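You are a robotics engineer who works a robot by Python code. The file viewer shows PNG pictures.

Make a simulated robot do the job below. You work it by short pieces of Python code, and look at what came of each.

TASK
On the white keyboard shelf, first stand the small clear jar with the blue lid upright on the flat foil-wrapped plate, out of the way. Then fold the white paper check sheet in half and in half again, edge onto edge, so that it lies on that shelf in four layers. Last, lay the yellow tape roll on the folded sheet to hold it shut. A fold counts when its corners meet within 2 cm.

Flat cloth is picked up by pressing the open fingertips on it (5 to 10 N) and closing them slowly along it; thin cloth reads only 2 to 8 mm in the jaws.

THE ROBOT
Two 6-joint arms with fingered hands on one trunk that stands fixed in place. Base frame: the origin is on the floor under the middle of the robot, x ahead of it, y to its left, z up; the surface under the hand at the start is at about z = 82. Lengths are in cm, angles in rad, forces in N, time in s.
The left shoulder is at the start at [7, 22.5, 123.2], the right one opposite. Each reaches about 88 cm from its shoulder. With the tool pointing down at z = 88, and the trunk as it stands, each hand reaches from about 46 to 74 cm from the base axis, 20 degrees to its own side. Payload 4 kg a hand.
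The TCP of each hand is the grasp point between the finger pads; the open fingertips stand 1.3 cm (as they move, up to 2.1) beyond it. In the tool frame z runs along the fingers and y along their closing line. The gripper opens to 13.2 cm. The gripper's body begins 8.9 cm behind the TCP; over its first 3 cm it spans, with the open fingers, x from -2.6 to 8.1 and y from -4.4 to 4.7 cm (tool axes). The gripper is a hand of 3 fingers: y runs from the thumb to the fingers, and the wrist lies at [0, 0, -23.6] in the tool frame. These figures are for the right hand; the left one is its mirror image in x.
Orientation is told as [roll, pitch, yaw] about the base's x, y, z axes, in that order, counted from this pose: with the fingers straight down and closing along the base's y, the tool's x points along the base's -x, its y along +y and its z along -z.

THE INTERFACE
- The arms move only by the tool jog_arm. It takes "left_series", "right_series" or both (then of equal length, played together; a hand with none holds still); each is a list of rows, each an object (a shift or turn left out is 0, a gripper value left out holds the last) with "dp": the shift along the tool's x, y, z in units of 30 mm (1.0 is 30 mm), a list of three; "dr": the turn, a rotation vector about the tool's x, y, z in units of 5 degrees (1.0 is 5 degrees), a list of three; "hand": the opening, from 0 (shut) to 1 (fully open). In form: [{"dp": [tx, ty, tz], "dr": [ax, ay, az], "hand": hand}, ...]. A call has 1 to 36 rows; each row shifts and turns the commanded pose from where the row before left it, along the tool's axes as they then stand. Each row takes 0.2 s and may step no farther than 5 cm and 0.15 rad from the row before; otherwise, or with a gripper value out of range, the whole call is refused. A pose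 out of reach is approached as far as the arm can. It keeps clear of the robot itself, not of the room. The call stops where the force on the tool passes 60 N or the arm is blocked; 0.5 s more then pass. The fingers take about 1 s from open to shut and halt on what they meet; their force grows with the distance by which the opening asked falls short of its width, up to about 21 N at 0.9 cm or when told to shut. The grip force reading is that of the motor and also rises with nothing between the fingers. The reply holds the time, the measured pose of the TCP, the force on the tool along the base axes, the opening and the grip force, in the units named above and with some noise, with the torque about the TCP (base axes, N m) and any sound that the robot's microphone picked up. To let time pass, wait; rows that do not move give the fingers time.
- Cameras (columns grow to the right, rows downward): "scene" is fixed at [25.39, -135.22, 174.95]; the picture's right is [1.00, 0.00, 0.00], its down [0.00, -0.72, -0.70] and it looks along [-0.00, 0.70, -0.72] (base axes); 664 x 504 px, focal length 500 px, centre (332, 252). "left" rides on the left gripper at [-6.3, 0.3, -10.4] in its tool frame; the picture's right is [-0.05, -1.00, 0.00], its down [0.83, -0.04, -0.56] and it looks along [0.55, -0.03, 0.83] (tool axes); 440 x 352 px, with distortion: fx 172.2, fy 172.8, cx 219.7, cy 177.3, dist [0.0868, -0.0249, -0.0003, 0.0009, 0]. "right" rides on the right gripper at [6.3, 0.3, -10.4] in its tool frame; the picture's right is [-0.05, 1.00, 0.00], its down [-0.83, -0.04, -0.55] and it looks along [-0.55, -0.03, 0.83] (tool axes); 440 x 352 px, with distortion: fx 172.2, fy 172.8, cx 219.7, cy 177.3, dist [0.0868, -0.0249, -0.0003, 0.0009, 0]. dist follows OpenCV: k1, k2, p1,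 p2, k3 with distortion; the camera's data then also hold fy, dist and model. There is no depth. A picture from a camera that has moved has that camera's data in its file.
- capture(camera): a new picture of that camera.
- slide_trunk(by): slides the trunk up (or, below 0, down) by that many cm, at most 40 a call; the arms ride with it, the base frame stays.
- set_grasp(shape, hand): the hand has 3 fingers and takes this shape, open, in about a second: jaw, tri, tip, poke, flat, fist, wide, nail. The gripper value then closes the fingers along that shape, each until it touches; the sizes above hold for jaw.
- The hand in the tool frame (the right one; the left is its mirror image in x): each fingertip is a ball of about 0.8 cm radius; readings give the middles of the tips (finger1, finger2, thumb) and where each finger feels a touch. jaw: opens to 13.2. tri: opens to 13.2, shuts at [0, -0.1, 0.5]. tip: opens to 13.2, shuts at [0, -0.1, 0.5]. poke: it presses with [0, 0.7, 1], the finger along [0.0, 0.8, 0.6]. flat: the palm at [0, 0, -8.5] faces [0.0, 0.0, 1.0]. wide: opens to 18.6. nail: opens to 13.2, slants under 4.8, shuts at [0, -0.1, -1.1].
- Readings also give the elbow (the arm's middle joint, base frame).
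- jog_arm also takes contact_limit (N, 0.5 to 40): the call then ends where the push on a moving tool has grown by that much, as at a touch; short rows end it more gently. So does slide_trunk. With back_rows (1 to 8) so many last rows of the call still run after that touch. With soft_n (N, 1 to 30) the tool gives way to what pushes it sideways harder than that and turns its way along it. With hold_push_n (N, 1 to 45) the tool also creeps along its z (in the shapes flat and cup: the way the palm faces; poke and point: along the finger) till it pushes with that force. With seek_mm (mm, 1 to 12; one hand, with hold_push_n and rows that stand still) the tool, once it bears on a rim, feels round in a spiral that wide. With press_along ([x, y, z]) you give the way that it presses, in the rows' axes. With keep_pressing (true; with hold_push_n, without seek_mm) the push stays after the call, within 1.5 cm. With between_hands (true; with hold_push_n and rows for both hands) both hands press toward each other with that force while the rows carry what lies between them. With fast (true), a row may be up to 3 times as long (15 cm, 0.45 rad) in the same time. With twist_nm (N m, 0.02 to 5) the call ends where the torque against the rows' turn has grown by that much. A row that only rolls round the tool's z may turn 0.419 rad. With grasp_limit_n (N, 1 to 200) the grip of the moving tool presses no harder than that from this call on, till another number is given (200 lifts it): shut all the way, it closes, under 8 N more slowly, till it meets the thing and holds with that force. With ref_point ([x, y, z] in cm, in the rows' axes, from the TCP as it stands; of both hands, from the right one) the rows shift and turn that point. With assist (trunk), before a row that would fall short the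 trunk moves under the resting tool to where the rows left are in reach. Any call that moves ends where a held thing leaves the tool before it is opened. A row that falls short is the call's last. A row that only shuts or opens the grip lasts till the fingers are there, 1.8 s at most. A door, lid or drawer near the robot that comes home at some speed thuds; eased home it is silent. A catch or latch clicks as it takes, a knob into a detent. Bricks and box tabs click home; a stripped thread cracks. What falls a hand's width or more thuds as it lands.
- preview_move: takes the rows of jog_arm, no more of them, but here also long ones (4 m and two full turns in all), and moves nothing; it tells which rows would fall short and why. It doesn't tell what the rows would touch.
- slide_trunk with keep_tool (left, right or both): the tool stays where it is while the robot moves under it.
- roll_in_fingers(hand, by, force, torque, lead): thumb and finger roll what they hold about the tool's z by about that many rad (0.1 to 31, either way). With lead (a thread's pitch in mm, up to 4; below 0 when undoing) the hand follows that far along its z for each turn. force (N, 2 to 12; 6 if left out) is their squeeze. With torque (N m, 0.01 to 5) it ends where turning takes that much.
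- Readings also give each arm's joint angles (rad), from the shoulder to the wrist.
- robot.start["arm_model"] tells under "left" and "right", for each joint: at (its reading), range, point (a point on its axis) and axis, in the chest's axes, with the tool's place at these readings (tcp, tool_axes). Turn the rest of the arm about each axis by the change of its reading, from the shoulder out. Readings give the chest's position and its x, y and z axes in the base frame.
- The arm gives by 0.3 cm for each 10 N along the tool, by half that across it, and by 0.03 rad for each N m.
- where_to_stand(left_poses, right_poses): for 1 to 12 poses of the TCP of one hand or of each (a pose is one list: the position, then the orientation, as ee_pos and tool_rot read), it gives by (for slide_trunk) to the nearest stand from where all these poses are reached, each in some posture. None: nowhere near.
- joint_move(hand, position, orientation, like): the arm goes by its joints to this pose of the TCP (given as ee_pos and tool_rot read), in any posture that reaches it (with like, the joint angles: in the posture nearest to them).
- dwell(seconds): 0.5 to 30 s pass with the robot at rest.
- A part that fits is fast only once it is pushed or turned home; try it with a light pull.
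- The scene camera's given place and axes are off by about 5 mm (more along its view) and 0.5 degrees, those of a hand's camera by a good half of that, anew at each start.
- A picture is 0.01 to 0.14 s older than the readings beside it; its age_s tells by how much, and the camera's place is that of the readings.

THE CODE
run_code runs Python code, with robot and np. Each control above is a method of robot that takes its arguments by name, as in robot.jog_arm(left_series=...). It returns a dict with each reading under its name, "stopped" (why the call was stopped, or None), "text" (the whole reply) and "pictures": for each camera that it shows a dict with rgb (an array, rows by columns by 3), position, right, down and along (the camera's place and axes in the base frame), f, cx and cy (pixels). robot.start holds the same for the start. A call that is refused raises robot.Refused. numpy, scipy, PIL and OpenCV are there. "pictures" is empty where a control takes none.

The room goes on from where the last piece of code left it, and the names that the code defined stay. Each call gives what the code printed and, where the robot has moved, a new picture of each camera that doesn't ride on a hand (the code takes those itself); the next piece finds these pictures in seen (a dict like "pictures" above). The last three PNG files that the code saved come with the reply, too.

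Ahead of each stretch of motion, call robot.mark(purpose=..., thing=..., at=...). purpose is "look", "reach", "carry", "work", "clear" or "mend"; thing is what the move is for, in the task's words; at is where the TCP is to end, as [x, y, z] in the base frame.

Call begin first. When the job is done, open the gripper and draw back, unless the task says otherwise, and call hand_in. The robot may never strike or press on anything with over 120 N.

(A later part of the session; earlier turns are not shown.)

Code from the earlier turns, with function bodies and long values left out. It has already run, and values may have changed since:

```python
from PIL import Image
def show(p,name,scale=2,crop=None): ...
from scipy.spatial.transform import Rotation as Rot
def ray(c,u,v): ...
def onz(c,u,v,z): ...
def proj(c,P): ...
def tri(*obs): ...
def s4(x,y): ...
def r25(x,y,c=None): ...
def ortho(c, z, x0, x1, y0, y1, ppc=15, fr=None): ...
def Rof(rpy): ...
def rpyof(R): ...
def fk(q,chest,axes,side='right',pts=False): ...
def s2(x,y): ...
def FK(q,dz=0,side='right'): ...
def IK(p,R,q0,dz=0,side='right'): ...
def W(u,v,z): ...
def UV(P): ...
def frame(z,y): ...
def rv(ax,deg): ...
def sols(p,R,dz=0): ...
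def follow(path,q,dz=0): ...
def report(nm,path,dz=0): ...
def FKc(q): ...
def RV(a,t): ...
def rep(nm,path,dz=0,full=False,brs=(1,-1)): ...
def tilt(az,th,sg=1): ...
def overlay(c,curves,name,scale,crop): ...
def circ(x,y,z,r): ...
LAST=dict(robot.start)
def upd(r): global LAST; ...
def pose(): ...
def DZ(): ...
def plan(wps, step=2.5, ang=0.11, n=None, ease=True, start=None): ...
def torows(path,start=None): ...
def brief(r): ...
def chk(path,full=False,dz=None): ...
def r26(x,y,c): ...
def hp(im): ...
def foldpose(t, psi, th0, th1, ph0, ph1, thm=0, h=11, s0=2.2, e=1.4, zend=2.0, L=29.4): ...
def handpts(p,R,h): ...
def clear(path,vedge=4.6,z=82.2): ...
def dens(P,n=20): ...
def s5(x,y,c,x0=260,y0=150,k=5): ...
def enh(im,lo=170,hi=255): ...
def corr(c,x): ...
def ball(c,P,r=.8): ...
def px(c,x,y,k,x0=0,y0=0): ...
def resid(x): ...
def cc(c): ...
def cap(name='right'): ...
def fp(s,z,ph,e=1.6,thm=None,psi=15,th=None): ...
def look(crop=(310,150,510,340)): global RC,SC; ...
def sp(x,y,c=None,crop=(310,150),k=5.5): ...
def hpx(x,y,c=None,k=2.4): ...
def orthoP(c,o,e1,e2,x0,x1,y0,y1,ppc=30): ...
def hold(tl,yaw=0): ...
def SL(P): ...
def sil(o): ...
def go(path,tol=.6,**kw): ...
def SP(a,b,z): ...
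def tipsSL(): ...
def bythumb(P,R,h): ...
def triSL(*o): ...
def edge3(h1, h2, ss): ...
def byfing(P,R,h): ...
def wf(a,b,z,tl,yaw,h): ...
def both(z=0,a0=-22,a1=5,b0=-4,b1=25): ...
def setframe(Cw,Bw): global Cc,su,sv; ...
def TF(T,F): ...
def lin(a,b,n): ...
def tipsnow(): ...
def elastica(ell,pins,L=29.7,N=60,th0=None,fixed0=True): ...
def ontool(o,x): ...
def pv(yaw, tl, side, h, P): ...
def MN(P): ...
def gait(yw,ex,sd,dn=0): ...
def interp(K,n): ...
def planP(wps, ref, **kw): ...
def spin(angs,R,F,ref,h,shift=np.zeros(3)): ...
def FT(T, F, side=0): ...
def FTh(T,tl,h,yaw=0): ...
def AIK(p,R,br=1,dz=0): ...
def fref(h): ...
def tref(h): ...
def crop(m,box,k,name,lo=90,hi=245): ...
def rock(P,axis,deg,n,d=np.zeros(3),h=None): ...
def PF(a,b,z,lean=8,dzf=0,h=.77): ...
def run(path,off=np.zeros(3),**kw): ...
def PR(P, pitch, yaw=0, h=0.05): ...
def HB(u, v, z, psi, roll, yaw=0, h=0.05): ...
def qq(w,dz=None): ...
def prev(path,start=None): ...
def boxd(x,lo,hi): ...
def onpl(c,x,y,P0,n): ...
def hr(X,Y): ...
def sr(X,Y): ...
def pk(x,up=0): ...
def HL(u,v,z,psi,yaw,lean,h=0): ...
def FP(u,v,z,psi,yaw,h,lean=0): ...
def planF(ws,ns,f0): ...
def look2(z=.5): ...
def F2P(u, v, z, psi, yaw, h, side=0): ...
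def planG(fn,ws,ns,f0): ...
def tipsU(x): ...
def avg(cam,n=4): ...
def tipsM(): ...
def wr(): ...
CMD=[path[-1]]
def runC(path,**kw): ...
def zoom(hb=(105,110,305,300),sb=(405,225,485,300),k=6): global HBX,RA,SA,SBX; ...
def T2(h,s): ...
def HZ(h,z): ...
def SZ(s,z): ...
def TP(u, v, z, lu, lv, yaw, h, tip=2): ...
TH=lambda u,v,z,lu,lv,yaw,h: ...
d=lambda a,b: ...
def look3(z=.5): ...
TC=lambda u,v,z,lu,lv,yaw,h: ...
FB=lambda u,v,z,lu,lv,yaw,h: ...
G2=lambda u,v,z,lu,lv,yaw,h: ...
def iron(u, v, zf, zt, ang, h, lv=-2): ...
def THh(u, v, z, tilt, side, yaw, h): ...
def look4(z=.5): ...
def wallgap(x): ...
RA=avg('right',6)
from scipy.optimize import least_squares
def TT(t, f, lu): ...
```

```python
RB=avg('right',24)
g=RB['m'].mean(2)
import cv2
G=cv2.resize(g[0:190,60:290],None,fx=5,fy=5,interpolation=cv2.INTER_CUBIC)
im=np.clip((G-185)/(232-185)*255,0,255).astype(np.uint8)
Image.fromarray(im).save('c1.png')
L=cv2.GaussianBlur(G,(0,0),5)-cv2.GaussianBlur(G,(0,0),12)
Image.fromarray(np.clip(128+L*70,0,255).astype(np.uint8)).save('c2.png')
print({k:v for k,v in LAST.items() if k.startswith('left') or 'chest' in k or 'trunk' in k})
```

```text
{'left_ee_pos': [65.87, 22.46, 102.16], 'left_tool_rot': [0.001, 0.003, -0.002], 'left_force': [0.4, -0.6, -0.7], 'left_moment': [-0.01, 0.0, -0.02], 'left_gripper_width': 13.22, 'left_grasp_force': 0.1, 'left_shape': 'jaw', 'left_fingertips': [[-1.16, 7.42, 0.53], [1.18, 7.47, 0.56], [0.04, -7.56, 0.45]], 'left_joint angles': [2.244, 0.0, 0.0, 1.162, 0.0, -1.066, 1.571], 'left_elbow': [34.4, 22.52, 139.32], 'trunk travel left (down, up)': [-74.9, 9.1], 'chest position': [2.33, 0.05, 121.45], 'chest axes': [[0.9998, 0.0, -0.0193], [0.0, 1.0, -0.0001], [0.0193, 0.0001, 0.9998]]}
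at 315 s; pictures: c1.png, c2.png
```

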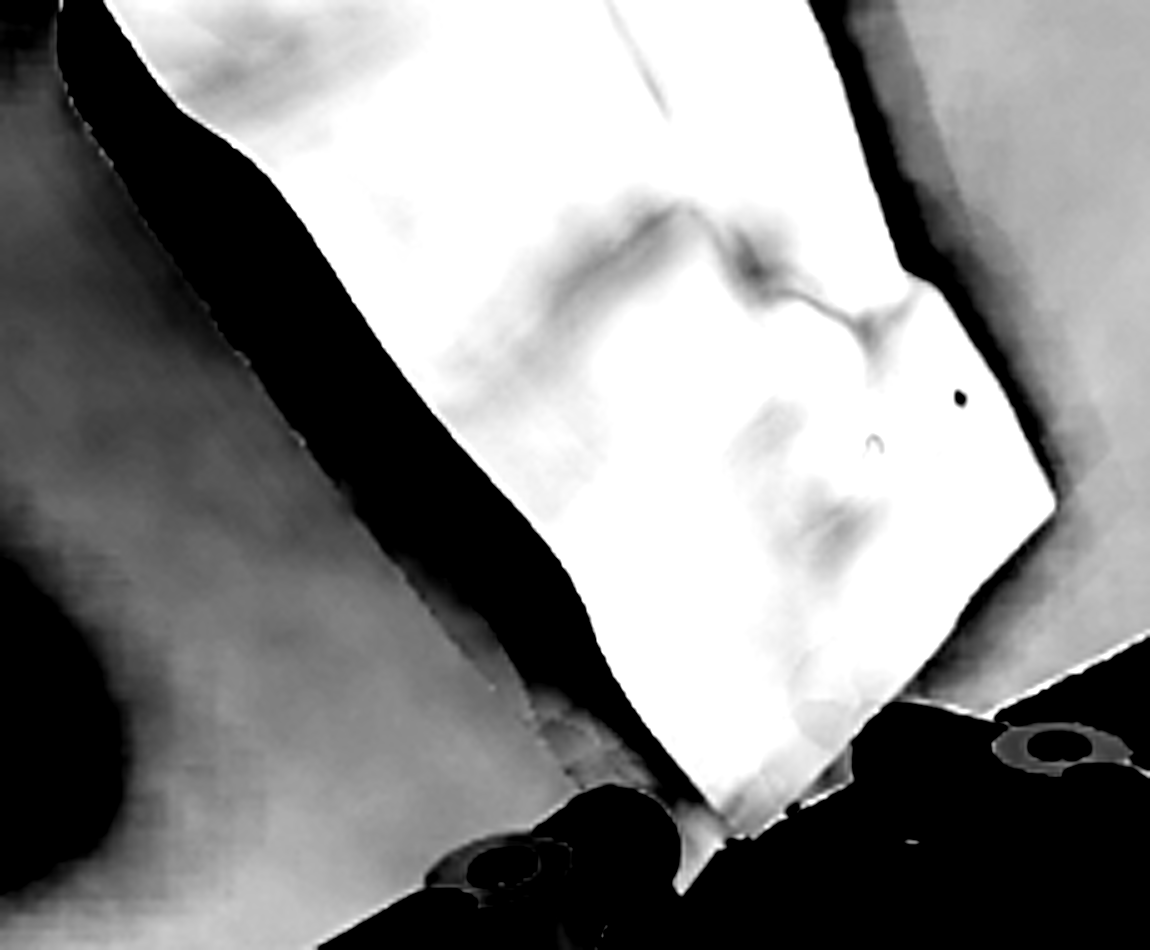

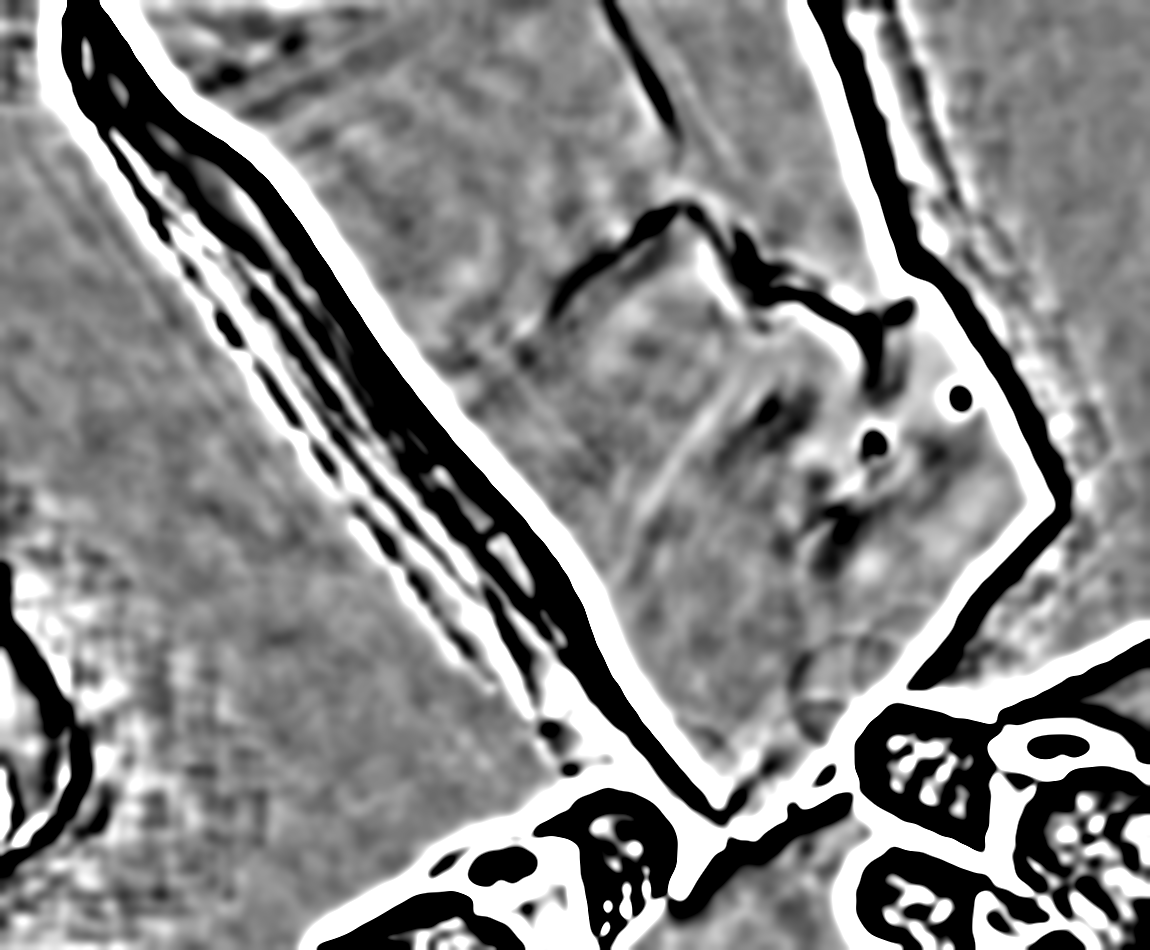

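```python
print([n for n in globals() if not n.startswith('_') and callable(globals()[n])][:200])
R0=np.array([[-1,0,0],[0,1,0],[0,0,-1.]])
def rpy(R): return Rot.from_matrix(R@R0.T).as_euler('xyz')
print(rpy(pose()[1]),LAST['right_tool_rot'])
for (u,v) in [(17,-3),(24,-3)]:
  for lu,lv in [(10,30),(12,45),(15,60),(25,60),(20,70)]:
    for yaw in (0,90,-90,180):
        p,R,h=TP(u,v,1,lu,lv,yaw,0,4)
        try:
            r=robot.where_to_stand(left_poses=[list(map(float,np.r_[p,rpy(R)]))])
            print(u,lu,lv,yaw,r['text'][:110].replace('\n',' '))
        except Exception as e: print('ERR',e)
```

```text
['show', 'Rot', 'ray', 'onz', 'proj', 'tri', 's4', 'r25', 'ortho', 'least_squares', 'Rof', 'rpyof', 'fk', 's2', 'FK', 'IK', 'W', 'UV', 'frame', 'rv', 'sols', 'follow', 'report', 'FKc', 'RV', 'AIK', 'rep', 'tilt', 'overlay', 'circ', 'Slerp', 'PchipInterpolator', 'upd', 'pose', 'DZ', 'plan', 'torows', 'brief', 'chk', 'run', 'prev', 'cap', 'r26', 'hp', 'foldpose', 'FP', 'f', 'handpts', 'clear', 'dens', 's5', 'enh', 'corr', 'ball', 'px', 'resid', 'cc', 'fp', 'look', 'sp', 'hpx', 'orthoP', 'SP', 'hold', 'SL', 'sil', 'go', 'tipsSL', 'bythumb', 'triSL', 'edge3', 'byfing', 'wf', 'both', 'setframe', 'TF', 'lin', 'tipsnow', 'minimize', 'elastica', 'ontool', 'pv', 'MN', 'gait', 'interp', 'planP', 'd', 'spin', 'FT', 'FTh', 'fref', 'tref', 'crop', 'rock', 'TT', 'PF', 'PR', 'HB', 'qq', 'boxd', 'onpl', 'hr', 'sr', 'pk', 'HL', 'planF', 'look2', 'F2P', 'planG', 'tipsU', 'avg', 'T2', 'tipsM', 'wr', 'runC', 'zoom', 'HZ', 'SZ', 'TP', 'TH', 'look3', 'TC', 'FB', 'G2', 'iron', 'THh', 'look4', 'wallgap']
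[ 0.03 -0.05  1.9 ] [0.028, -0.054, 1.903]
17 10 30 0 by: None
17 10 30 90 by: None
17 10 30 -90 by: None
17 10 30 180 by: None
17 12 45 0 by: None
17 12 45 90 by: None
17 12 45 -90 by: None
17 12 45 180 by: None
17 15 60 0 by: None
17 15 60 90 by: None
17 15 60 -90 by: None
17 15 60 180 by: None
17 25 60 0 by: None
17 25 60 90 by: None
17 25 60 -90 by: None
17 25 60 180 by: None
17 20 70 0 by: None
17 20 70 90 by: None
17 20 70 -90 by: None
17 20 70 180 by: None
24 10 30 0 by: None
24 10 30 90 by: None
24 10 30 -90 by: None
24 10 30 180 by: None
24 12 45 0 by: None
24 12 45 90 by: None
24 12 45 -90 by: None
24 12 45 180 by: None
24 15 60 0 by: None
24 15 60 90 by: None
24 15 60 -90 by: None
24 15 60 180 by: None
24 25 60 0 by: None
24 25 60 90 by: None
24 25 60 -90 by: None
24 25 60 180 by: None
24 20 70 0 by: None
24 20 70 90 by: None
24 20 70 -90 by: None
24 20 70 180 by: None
at 315 s; pictures: scene
```

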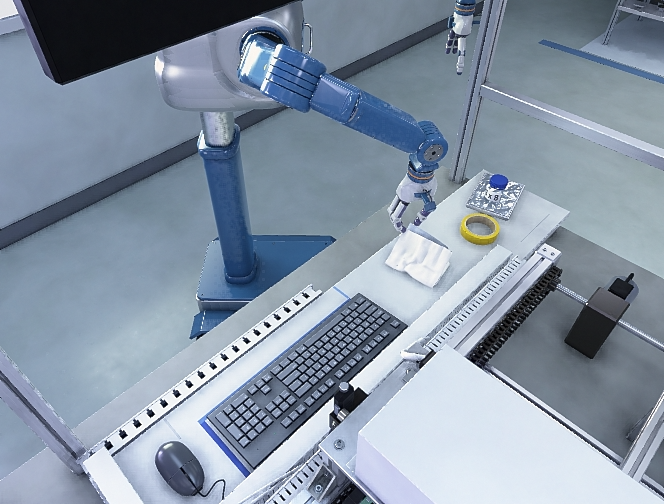

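```python
print(tipsU(CMD[0]))
f2now=tipsU(CMD[0])[1]
f0=(f2now[0],f2now[1],f2now[2],0,-4,64,.195)
ws=[(15.7,-4.1,9.0,-6,8,86,.36),(15.75,-4.1,6.7,-6,8,86,.36),(17.0,-4.1,4.3,-6,8,86,.36),(17.55,-4.1,1.6,-6,8,86,.36)]
path=planG(G2,ws,(5,3,3,4),f0)
chk(path)
for x in path[::2]: print(tipsU(x))
```

```text
[[13.2, -4.4, 10.0], [14.3, -2.2, 10.1], [17.6, -5.2, 10.0], [12.4, -1.6, 14.3]]
rows 15 margin 0.22@3 top elbow uvz [ -1.19   8.15 133.53] end q [ 2.36  0.89  1.87  1.73  0.48 -0.13]
[[13.9, -5.1, 10.0], [14.7, -2.8, 10.0], [19.0, -5.6, 10.3], [12.8, -2.2, 14.1]]
[[15.0, -6.1, 9.9], [15.4, -3.7, 9.6], [21.2, -5.8, 10.4], [13.4, -3.1, 13.6]]
[[15.5, -6.5, 9.3], [15.7, -4.1, 9.0], [22.0, -5.7, 10.0], [13.7, -3.4, 12.9]]
[[15.5, -6.5, 7.9], [15.7, -4.1, 7.6], [22.0, -5.7, 8.6], [13.7, -3.4, 11.4]]
[[15.9, -6.5, 6.2], [16.0, -4.1, 5.9], [22.4, -5.7, 6.9], [14.1, -3.4, 9.8]]
[[16.8, -6.5, 4.6], [17.0, -4.1, 4.3], [23.3, -5.7, 5.3], [15.0, -3.4, 8.2]]
[[17.2, -6.5, 3.2], [17.4, -4.1, 2.9], [23.7, -5.7, 3.9], [15.4, -3.4, 6.8]]
[[17.4, -6.5, 1.9], [17.5, -4.1, 1.6], [23.9, -5.7, 2.6], [15.6, -3.4, 5.5]]
at 315 s; pictures: none, as the robot has not moved
```

```python
robot.mark(purpose='work',thing='white paper check sheet',at=[round(float(x),1) for x in path[-1][0]])
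runC(path+[path[-1]],grasp_limit_n=2)
look4(.6)
```

```text
t 318.6 stop None p [ 48.74 -42.76  85.03] uvz [20.7  -5.23 85.03] rot [-0.111, 0.136, 2.283] F [0.4, 0.5, 0.2] w 4.72 gf 0.0 q [2.367, 0.888, 0.0, 1.887, 1.707, 0.48, -0.106] chest z 121.45
[[17.6, -6.25, 2.26], [17.67, -3.95, 1.84], [24.02, -5.46, 2.88]] ('F uvz', array([0.6, 0.1, 0.2]), 'M uvz', array([0.01, 0.01, 0.  ]))
at 319 s; pictures: scene, r1.png, s.png, o1.png
```

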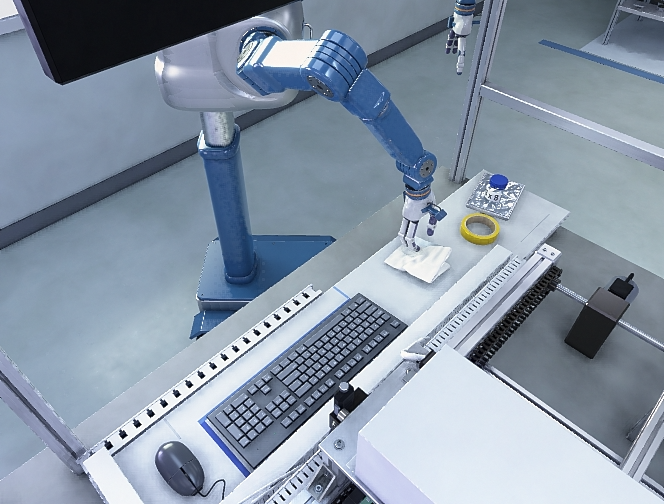

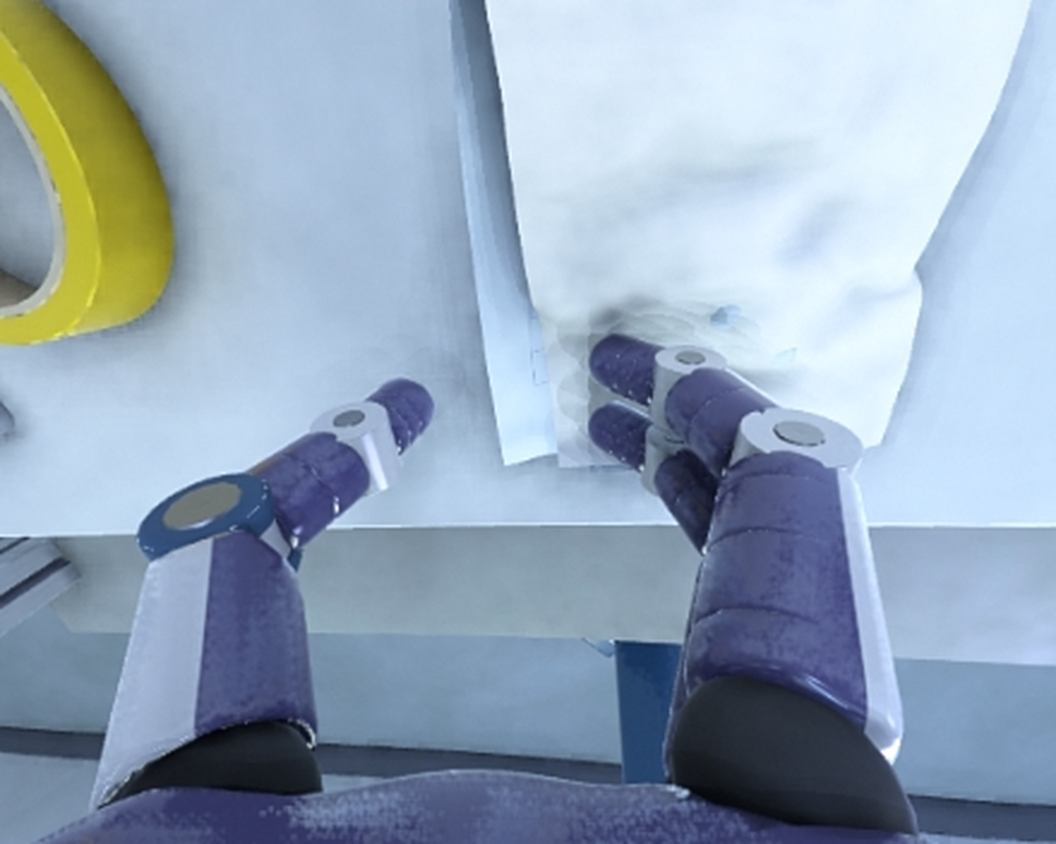

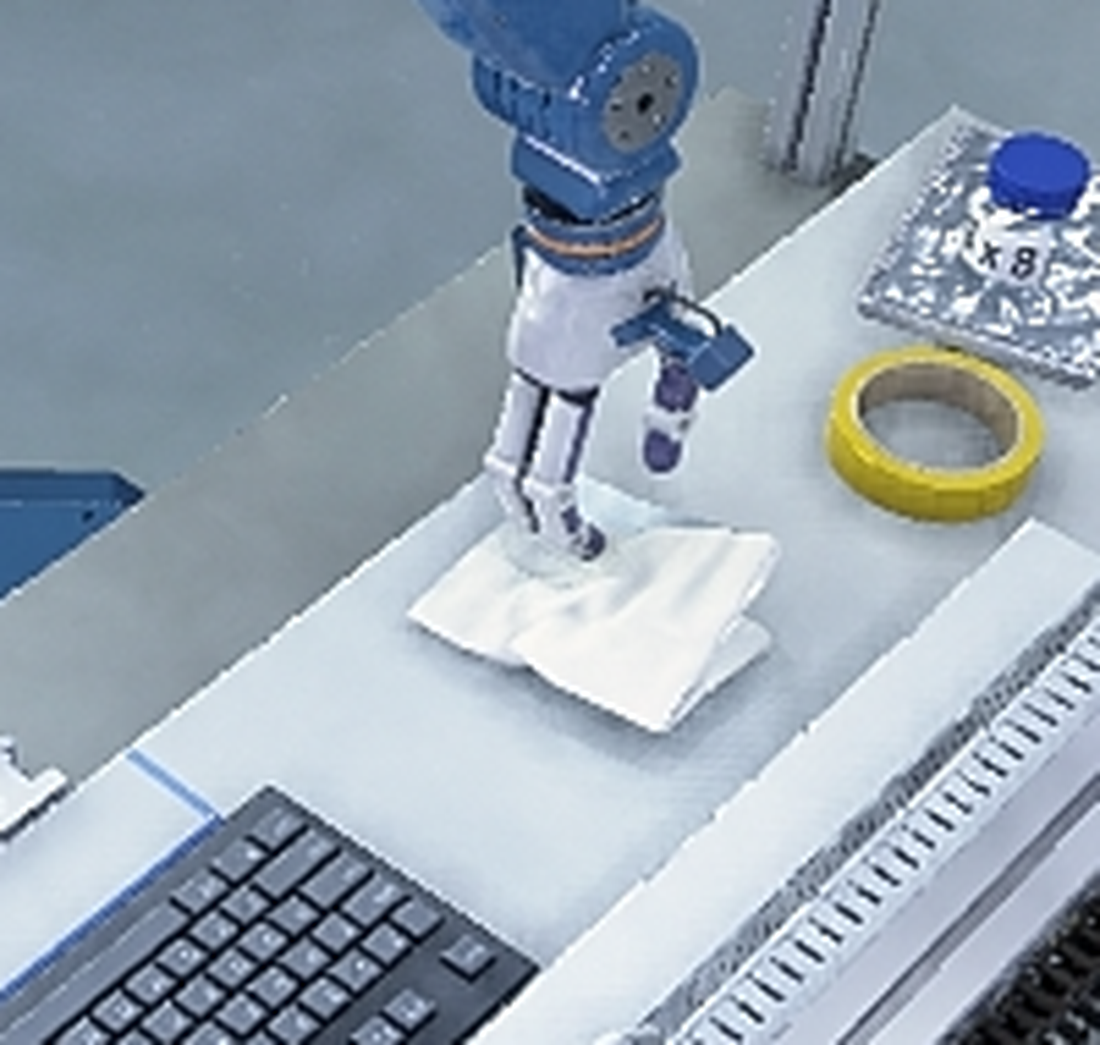

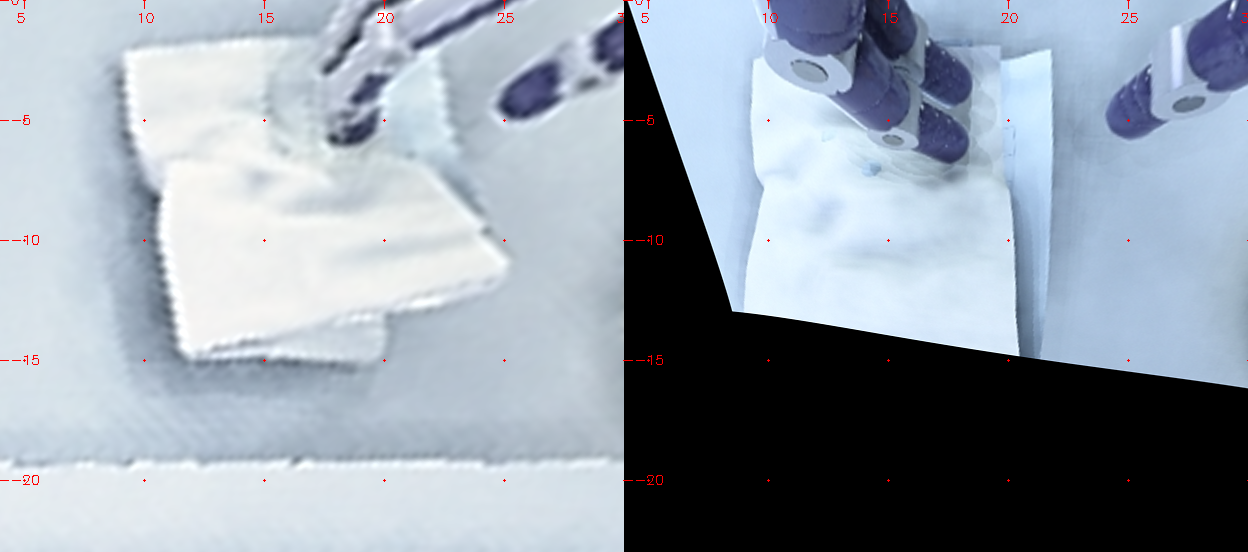

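```python
zoom(hb=(180,90,300,215),sb=(380,225,460,292),k=8)
crop(RA['m'],(180,90,300,215),8,'c1.png',150,250)
```

```text
at 319 s; pictures: c2.png, c1.png
```

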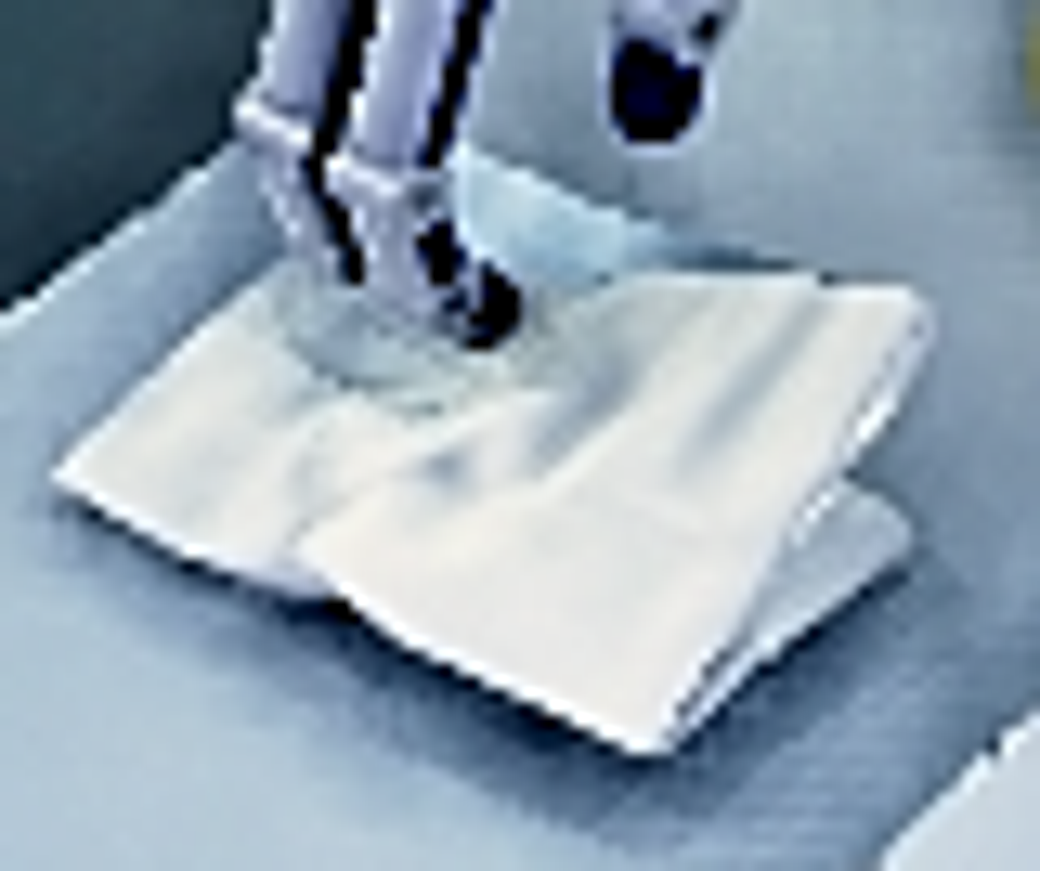

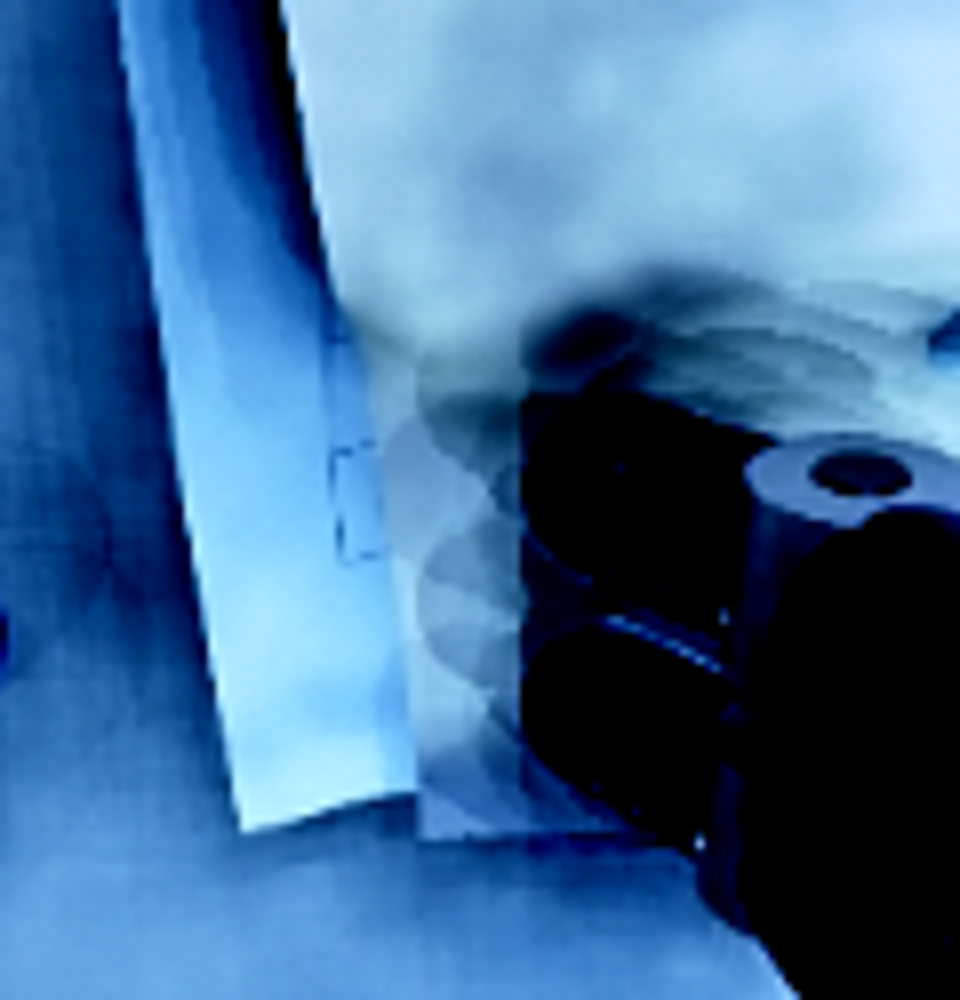

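```python
for z in (.6,1.,1.4):
    print(z,'Dp',HZ((243,830),z),'D',HZ((420,838),z),'L3 free',HZ((415,790),z),'inner edge',[HZ(p,z).tolist() for p in [(215,670),(185,500),(160,310),(120,0)]],'outer edge',[HZ(p,z).tolist() for p in [(405,670),(380,450),(335,290),(285,0)]])
print(SZ((465,145),.6),SZ((465,145),1.),SZ((620,210),1),SZ((665,235),1))
print('kink',[SZ((52,478),z).tolist() for z in (.3,.6,1)],'vertex',[SZ((660,755),z).tolist() for z in (.5,1,1.5,2)],'bot rim',[SZ((912,545),z).tolist() for z in (0.2,.5,1)],'top rim',[SZ((925,310),z).tolist() for z in (4,5,6)])
for z in (.6,1.,1.4): 
    print(z,[ (hpx(*p,z) if hpx.__code__.co_argcount==3 else None) for p in [(21.3,-2.3)]])
```

```text
0.6 Dp [21.8 -2.1] D [19.7 -1.9] L3 free [19.7 -2.5] inner edge [[21.8, -4.1], [21.8, -6.0], [21.8, -8.0], [21.7, -10.6]] outer edge [[19.7, -4.0], [19.8, -6.4], [20.0, -8.0], [20.2, -10.4]]
1.0 Dp [21.6 -2.3] D [19.7 -2.1] L3 free [19.7 -2.7] inner edge [[21.7, -4.3], [21.7, -6.2], [21.7, -8.0], [21.6, -10.6]] outer edge [[19.7, -4.2], [19.7, -6.5], [20.0, -8.1], [20.2, -10.4]]
1.4 Dp [21.5 -2.5] D [19.6 -2.4] L3 free [19.6 -3. ] inner edge [[21.6, -4.5], [21.6, -6.3], [21.6, -8.1], [21.5, -10.5]] outer edge [[19.6, -4.4], [19.7, -6.6], [19.9, -8.1], [20.1, -10.4]]
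[22.2 -2.1] [21.8 -2.3] [22.5 -5.7] [22.6 -6.8]
kink [[9.4, -2.0], [9.2, -2.2], [8.8, -2.4]] vertex [[11.9, -14.9], [11.5, -15.1], [11.1, -15.3], [10.7, -15.5]] bot rim [[19.8, -14.9], [19.6, -15.1], [19.1, -15.3]] top rim [[21.7, -13.1], [20.8, -13.6], [19.9, -14.0]]
0.6 [None]
1.0 [None]
1.4 [None]
at 319 s; pictures: none, as the robot has not moved
```

```python
TIPS=lambda h:np.array([[1.22,h*6.6+.8,.52],[-1.22,h*6.6+.8,.52],[0,-h*6.6-.92,.42]])
def tipsX(x): return np.array([UV(x[0]+x[1]@t)-[0,0,82.15] for t in TIPS(x[2])])
def T2P(tu,tv,tz,fu,fv,fz,d1,k=1):
    # thumb centre, finger k centre, the other finger d1 higher
    y0=np.degrees(np.arctan2(tv-fv,tu-fu))+90;y0=(y0+120)%360-120
    def res(x):
        T=tipsX(TH(tu,tv,tz,*x));return np.r_[T[k]-[fu,fv,fz],T[1-k,2]-T[k,2]-d1]
    s=least_squares(res,[0,0,y0,max(0.02,(np.hypot(tu-fu,tv-fv)-2)/13.2)],x_scale=[10,10,10,.2]);T2P.x=s.x
    return TH(tu,tv,tz,*s.x)
def now2(k=1):
    T=tipsX(CMD[0]);return (*T[2],*T[k],T[1-k,2]-T[k,2])
ws=[(21.0,-6.0,2.35,17.55,-4.1,1.5,.45),(20.88,-6.05,1.3,17.6,-4.1,1.35,.45),(20.88,-6.05,.5,17.65,-4.1,1.05,.45)]
path=planG(T2P,ws,(4,2,3),now2())
print([round(x[2],3) for x in path],T2P.x);chk(path)
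runC(path+[path[-1]]*2)
look4(.3)
```

```text
[np.float64(0.283), np.float64(0.222), np.float64(0.18), np.float64(0.161), np.float64(0.149), np.float64(0.144), np.float64(0.143), np.float64(0.143), np.float64(0.143)] [15.9   7.7  78.43  0.14]
rows 9 margin 0.55@2 top elbow uvz [  8.93   7.44 134.52] end q [ 2.15  0.51  1.73  2.01  0.64 -0.  ]
t 321.2 stop None p [ 47.83 -43.71  83.83] uvz [19.39 -5.26 83.83] rot [0.245, 0.193, 2.178] F [1.5, -0.3, 3.3] w 2.23 gf 2.0 q [2.162, 0.503, 0.0, 1.745, 1.997, 0.635, 0.023] chest z 121.45
[[17.32, -6.08, 1.85], [17.76, -3.79, 1.39], [20.96, -5.65, 1.03]] ('F uvz', array([ 0.8, -1.3,  3.3]), 'M uvz', array([-0.06, -0.07,  0.01]))
at 321 s; pictures: scene, r1.png, s.png, o1.png
```

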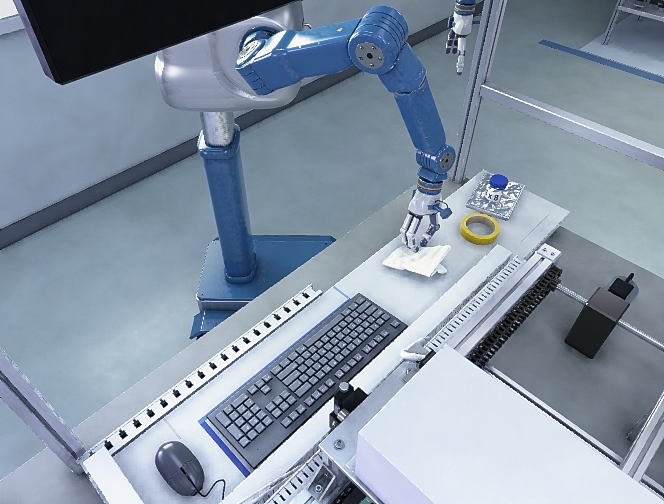

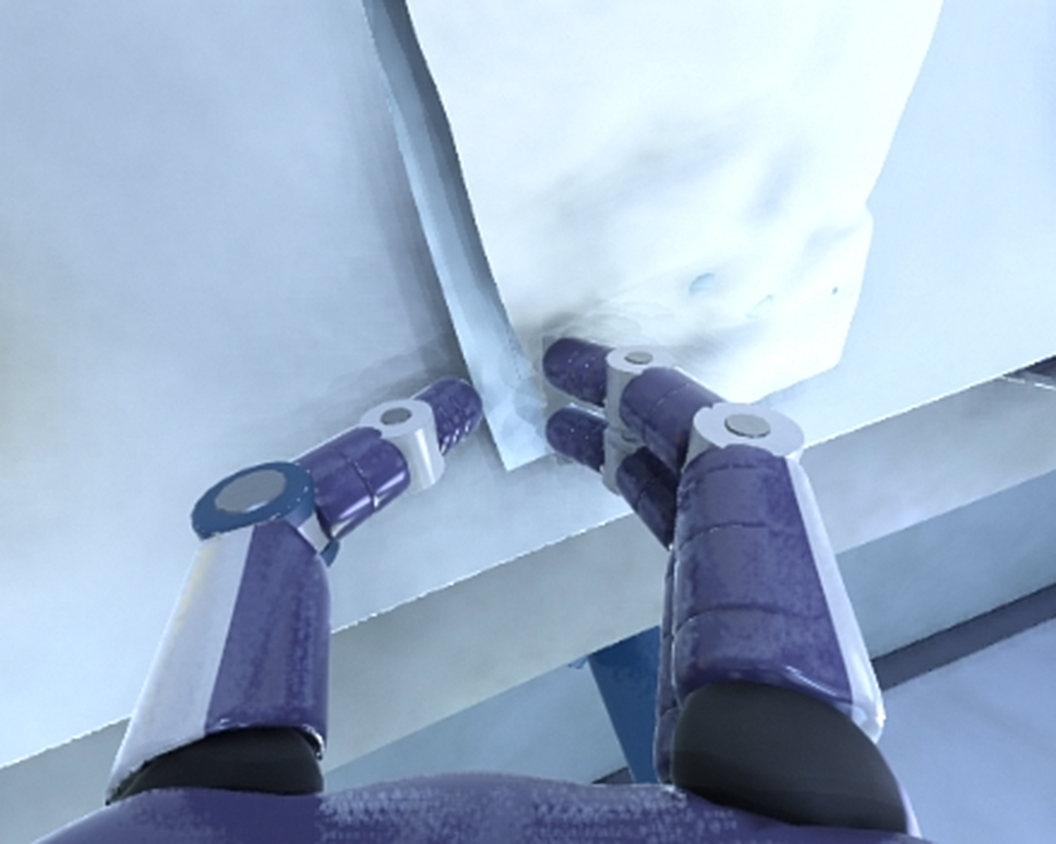

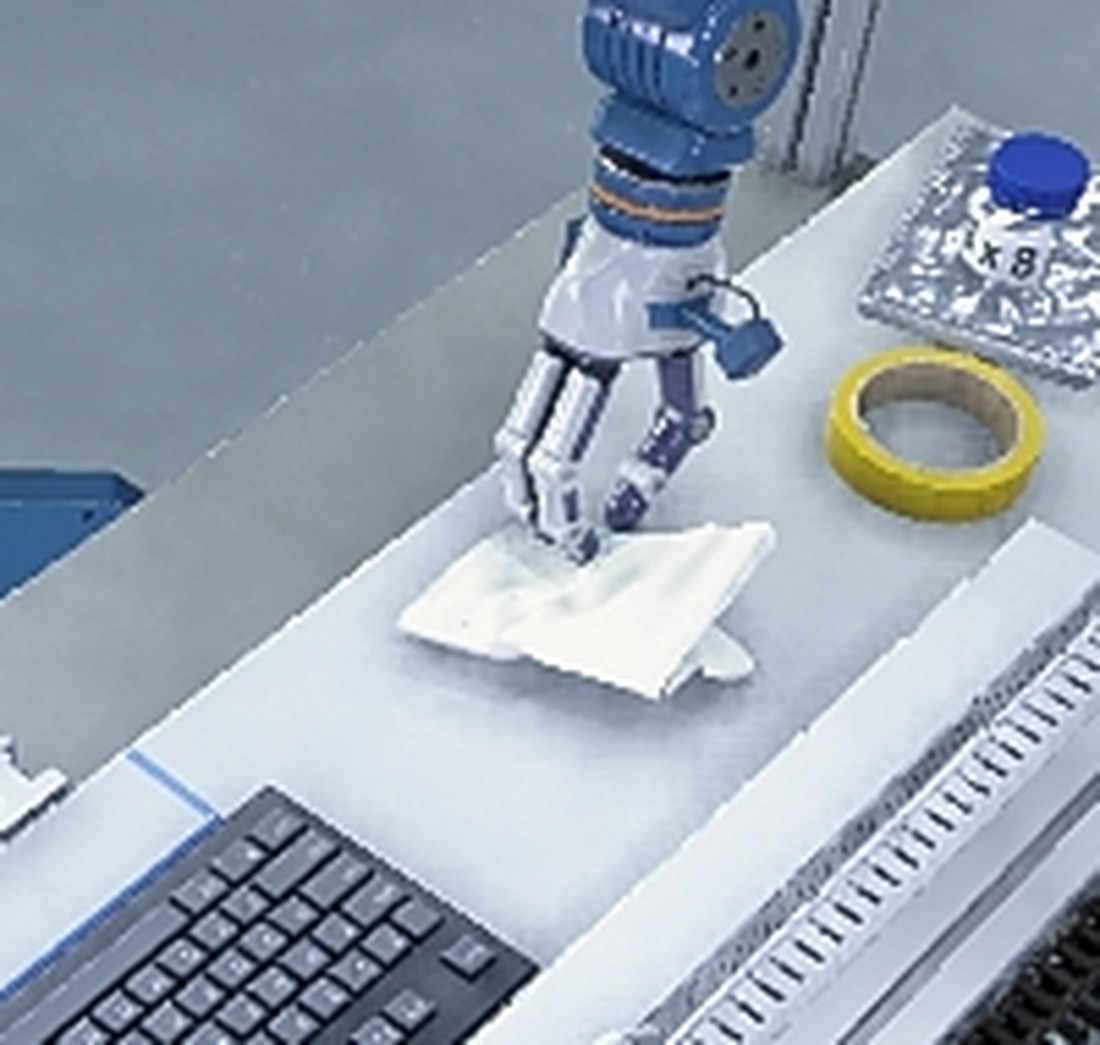

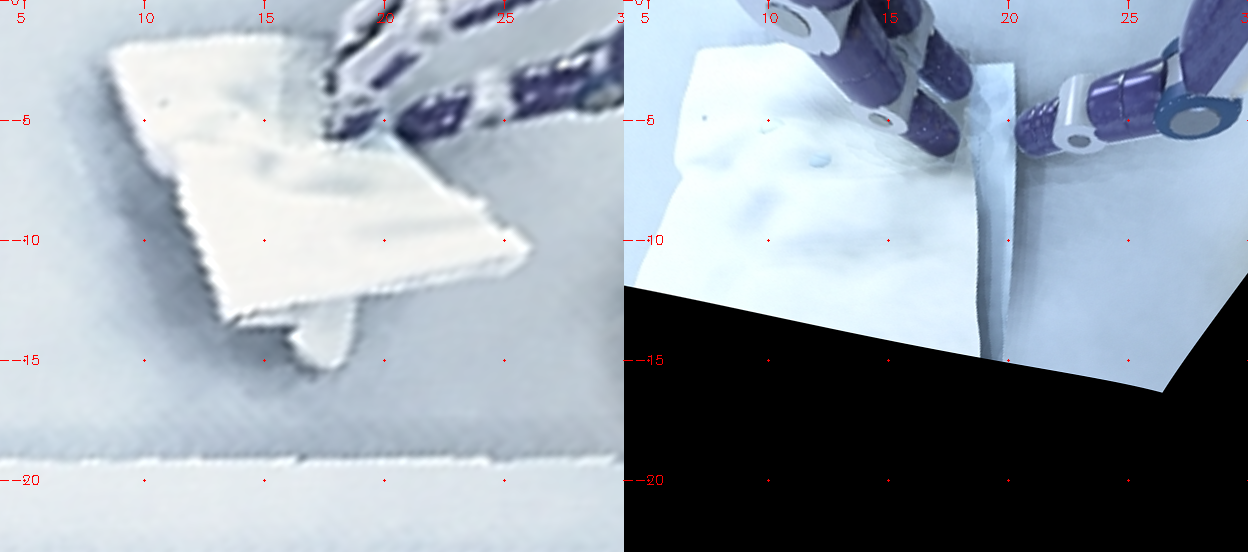

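```python
zoom(hb=(160,70,290,215),sb=(375,225,455,292),k=7)
crop(RA['m'],(160,70,290,215),7,'c1.png',110,250)
print(LAST['text'])
```

```text
time: 321.2
left_ee_pos: [65.82, 22.45, 102.2]
left_tool_rot: [0.001, 0.003, -0.002]
left_force: [0.2, 0.2, 0.8]
left_mean force: [0.32, 0.36, -0.26]
left_moment: [-0.01, 0.0, 0.0]
left_gripper_width: 13.22
left_grasp_force: 0.2
left_shape: jaw
left_fingertips: [[-1.16, 7.42, 0.53], [1.18, 7.47, 0.56], [0.04, -7.56, 0.45]]
left_joint angles: [2.244, 0.0, 0.0, 1.162, 0.0, -1.066, 1.571]
left_elbow: [34.4, 22.52, 139.32]
right_ee_pos: [47.83, -43.71, 83.83]
right_tool_rot: [0.245, 0.193, 2.178]
right_force: [1.5, -0.3, 3.3]
right_mean force: [1.04, -0.57, 3.59]
right_moment: [0.01, -0.09, 0.01]
right_gripper_width: 2.23
right_grasp_force: 2.0
right_shape: jaw
right_fingertips: [[1.18, 1.82, 0.51], [-1.19, 1.79, 0.51], [-0.02, -1.73, 0.25]]
right_touch: [-, -, [-0.51, -1.9, 1.29]]
right_joint angles: [2.162, 0.503, 0.0, 1.745, 1.997, 0.635, 0.023]
right_elbow: [32.1, -38.0, 134.85]
right joints allow a turn about the tool's z of: [2.967, -2.967]
trunk travel left (down, up): [-74.9, 9.1]
chest position: [2.27, 0.04, 121.45]
chest axes: [[0.9998, 0.0, -0.0188], [0.0, 1.0, -0.0001], [0.0188, 0.0001, 0.9998]]
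at 321 s; pictures: c2.png, c1.png
```

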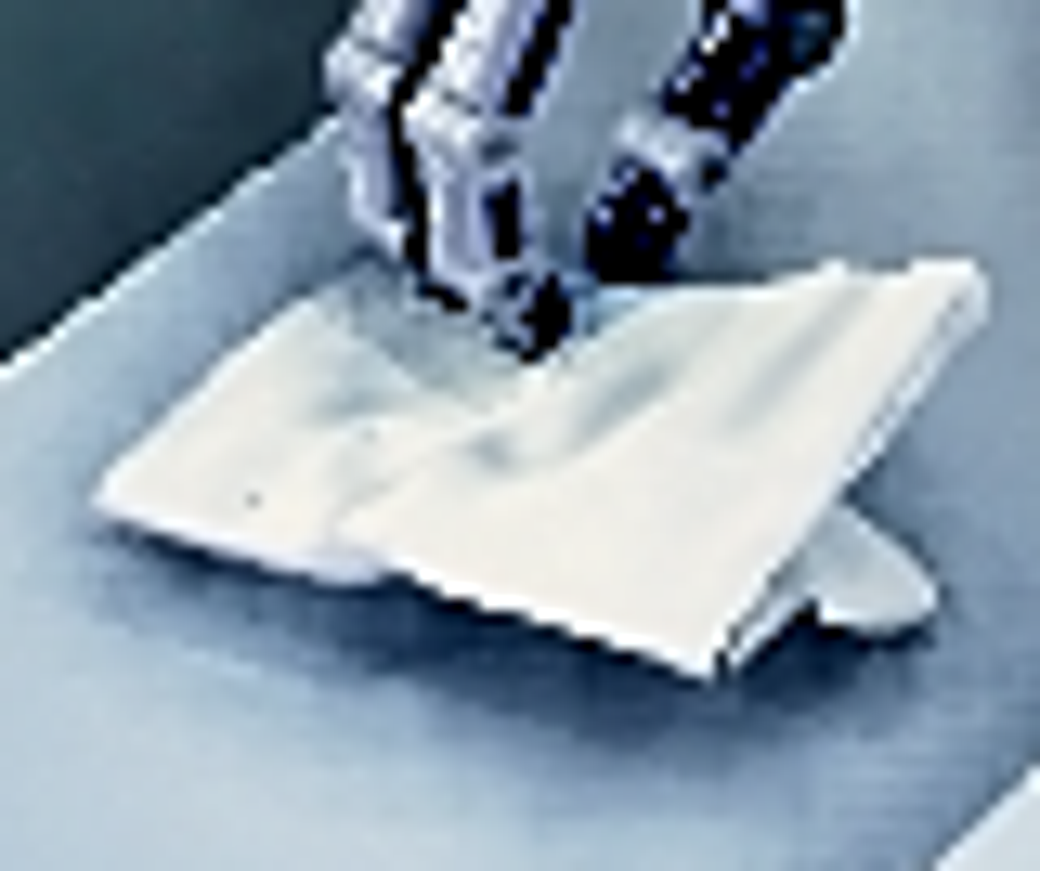

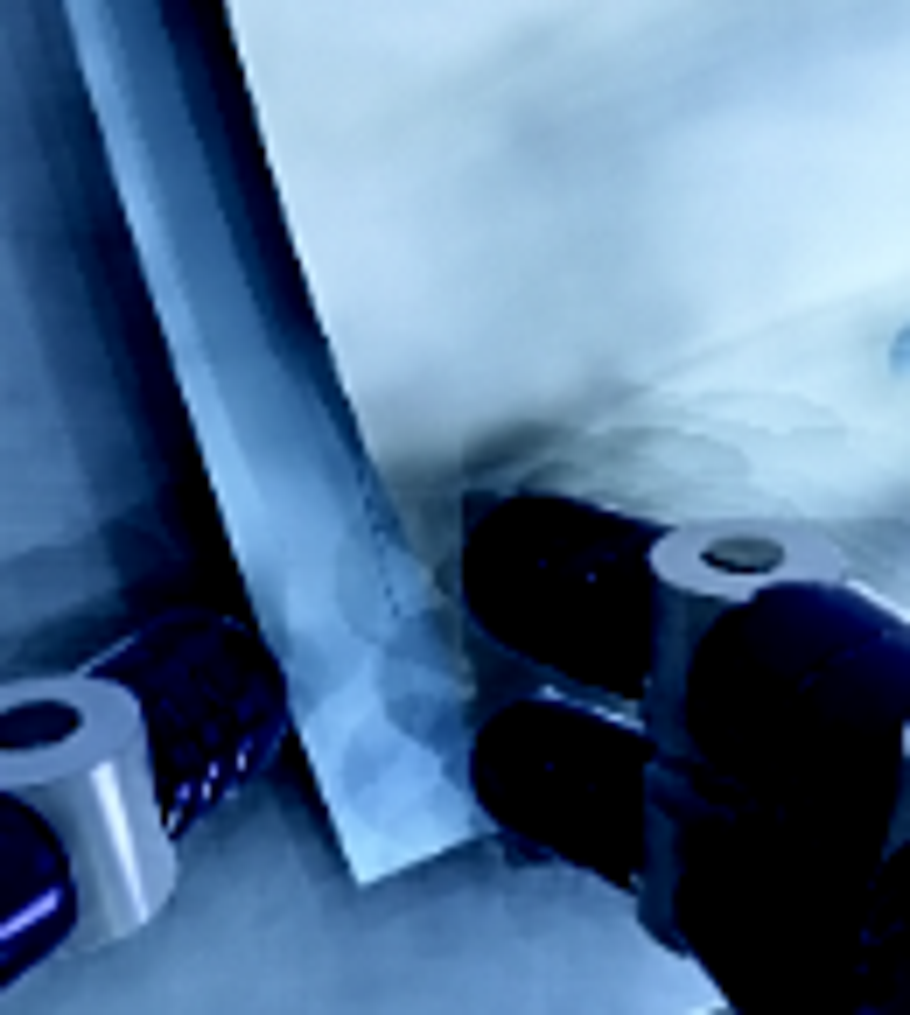

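```python
ws=[(20.95,-5.9,.62,17.6,-4.1,.72,.05)]
path=planG(T2P,ws,(3,),now2())
path=[(p,R,CMD[0][2]) for p,R,h in path]
print(tipsX(path[-1]).round(2),T2P.x)
r=runC(path+[path[-1]]*3);print(r['right_touch'],r['right_mean force'])
look4(.3)
```

```text
[[17.19 -6.51  0.77]
 [17.6  -4.1   0.72]
 [20.95 -5.9   0.62]] [ 3.72  0.57 80.46  0.14]
t 322.3 stop stopped in row 4 (right hand): the held thing left the tool; the commanded pose is now the measured one p [ 47.93 -43.88  83.59] uvz [19.34 -5.45 83.59] rot [0.107, 0.072, 2.182] F [0.9, 0.3, 0.1] w 2.2 gf 2.0 q [2.215, 0.665, 0.0, 1.733, 2.108, 0.585, -0.236] chest z 121.5
[[17.3, -6.31, 1.21], [17.73, -3.99, 1.04], [21.1, -5.82, 0.93]] ('F uvz', array([ 0.8, -0.4,  0.1]), 'M uvz', array([-0.01, -0.01,  0.  ]))
Traceback (most recent call last):
  File "code212", line 5, in <module>
    r=runC(path+[path[-1]]*3);print(r['right_touch'],r['right_mean force'])
                                    ~^^^^^^^^^^^^^^^
KeyError: 'right_touch'
at 322 s; pictures: scene
```

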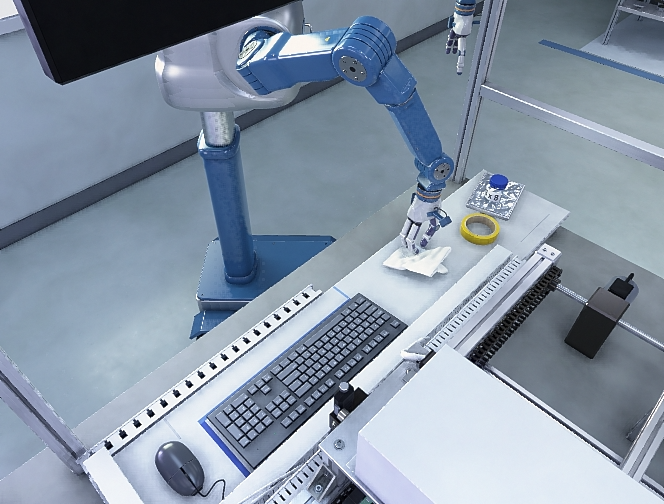

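```python
CMD[0]=(*pose(),CMD[0][2])
print(LAST['text']);print(tipsX(CMD[0]).round(2))
look4(.3)
```

```text
time: 322.3
left_ee_pos: [65.92, 22.6, 102.19]
left_tool_rot: [-0.002, 0.006, -0.001]
left_force: [-0.2, -0.2, -0.2]
left_moment: [0.02, -0.03, 0.0]
left_gripper_width: 13.22
left_grasp_force: 0.1
left_shape: jaw
left_fingertips: [[-1.16, 7.42, 0.53], [1.18, 7.47, 0.56], [0.04, -7.56, 0.45]]
left_joint angles: [2.244, 0.0, 0.0, 1.162, 0.0, -1.066, 1.571]
left_elbow: [34.4, 22.52, 139.32]
right_ee_pos: [47.93, -43.88, 83.59]
right_tool_rot: [0.107, 0.072, 2.182]
right_force: [0.9, 0.3, 0.1]
right_moment: [0.0, -0.02, 0.0]
right_gripper_width: 2.2
right_grasp_force: 2.0
right_shape: jaw
right_fingertips: [[1.18, 1.82, 0.51], [-1.19, 1.79, 0.51], [0.02, -1.84, 0.32]]
right_joint angles: [2.215, 0.665, 0.0, 1.733, 2.108, 0.585, -0.236]
right_elbow: [28.95, -42.25, 134.41]
right joints allow a turn about the tool's z of: [3.316, -2.618]
trunk travel left (down, up): [-74.9, 9.1]
chest position: [2.34, 0.15, 121.5]
chest axes: [[0.9998, 0.0, -0.0197], [0.0, 1.0, -0.0011], [0.0197, 0.0011, 0.9998]]
stopped in row 4 (right hand): the held thing left the tool; the commanded pose is now the measured one
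[[17.36 -6.36  1.2 ]
 [17.78 -3.97  1.02]
 [21.11 -5.81  0.82]]
at 322 s; pictures: r1.png, s.png, o1.png
```

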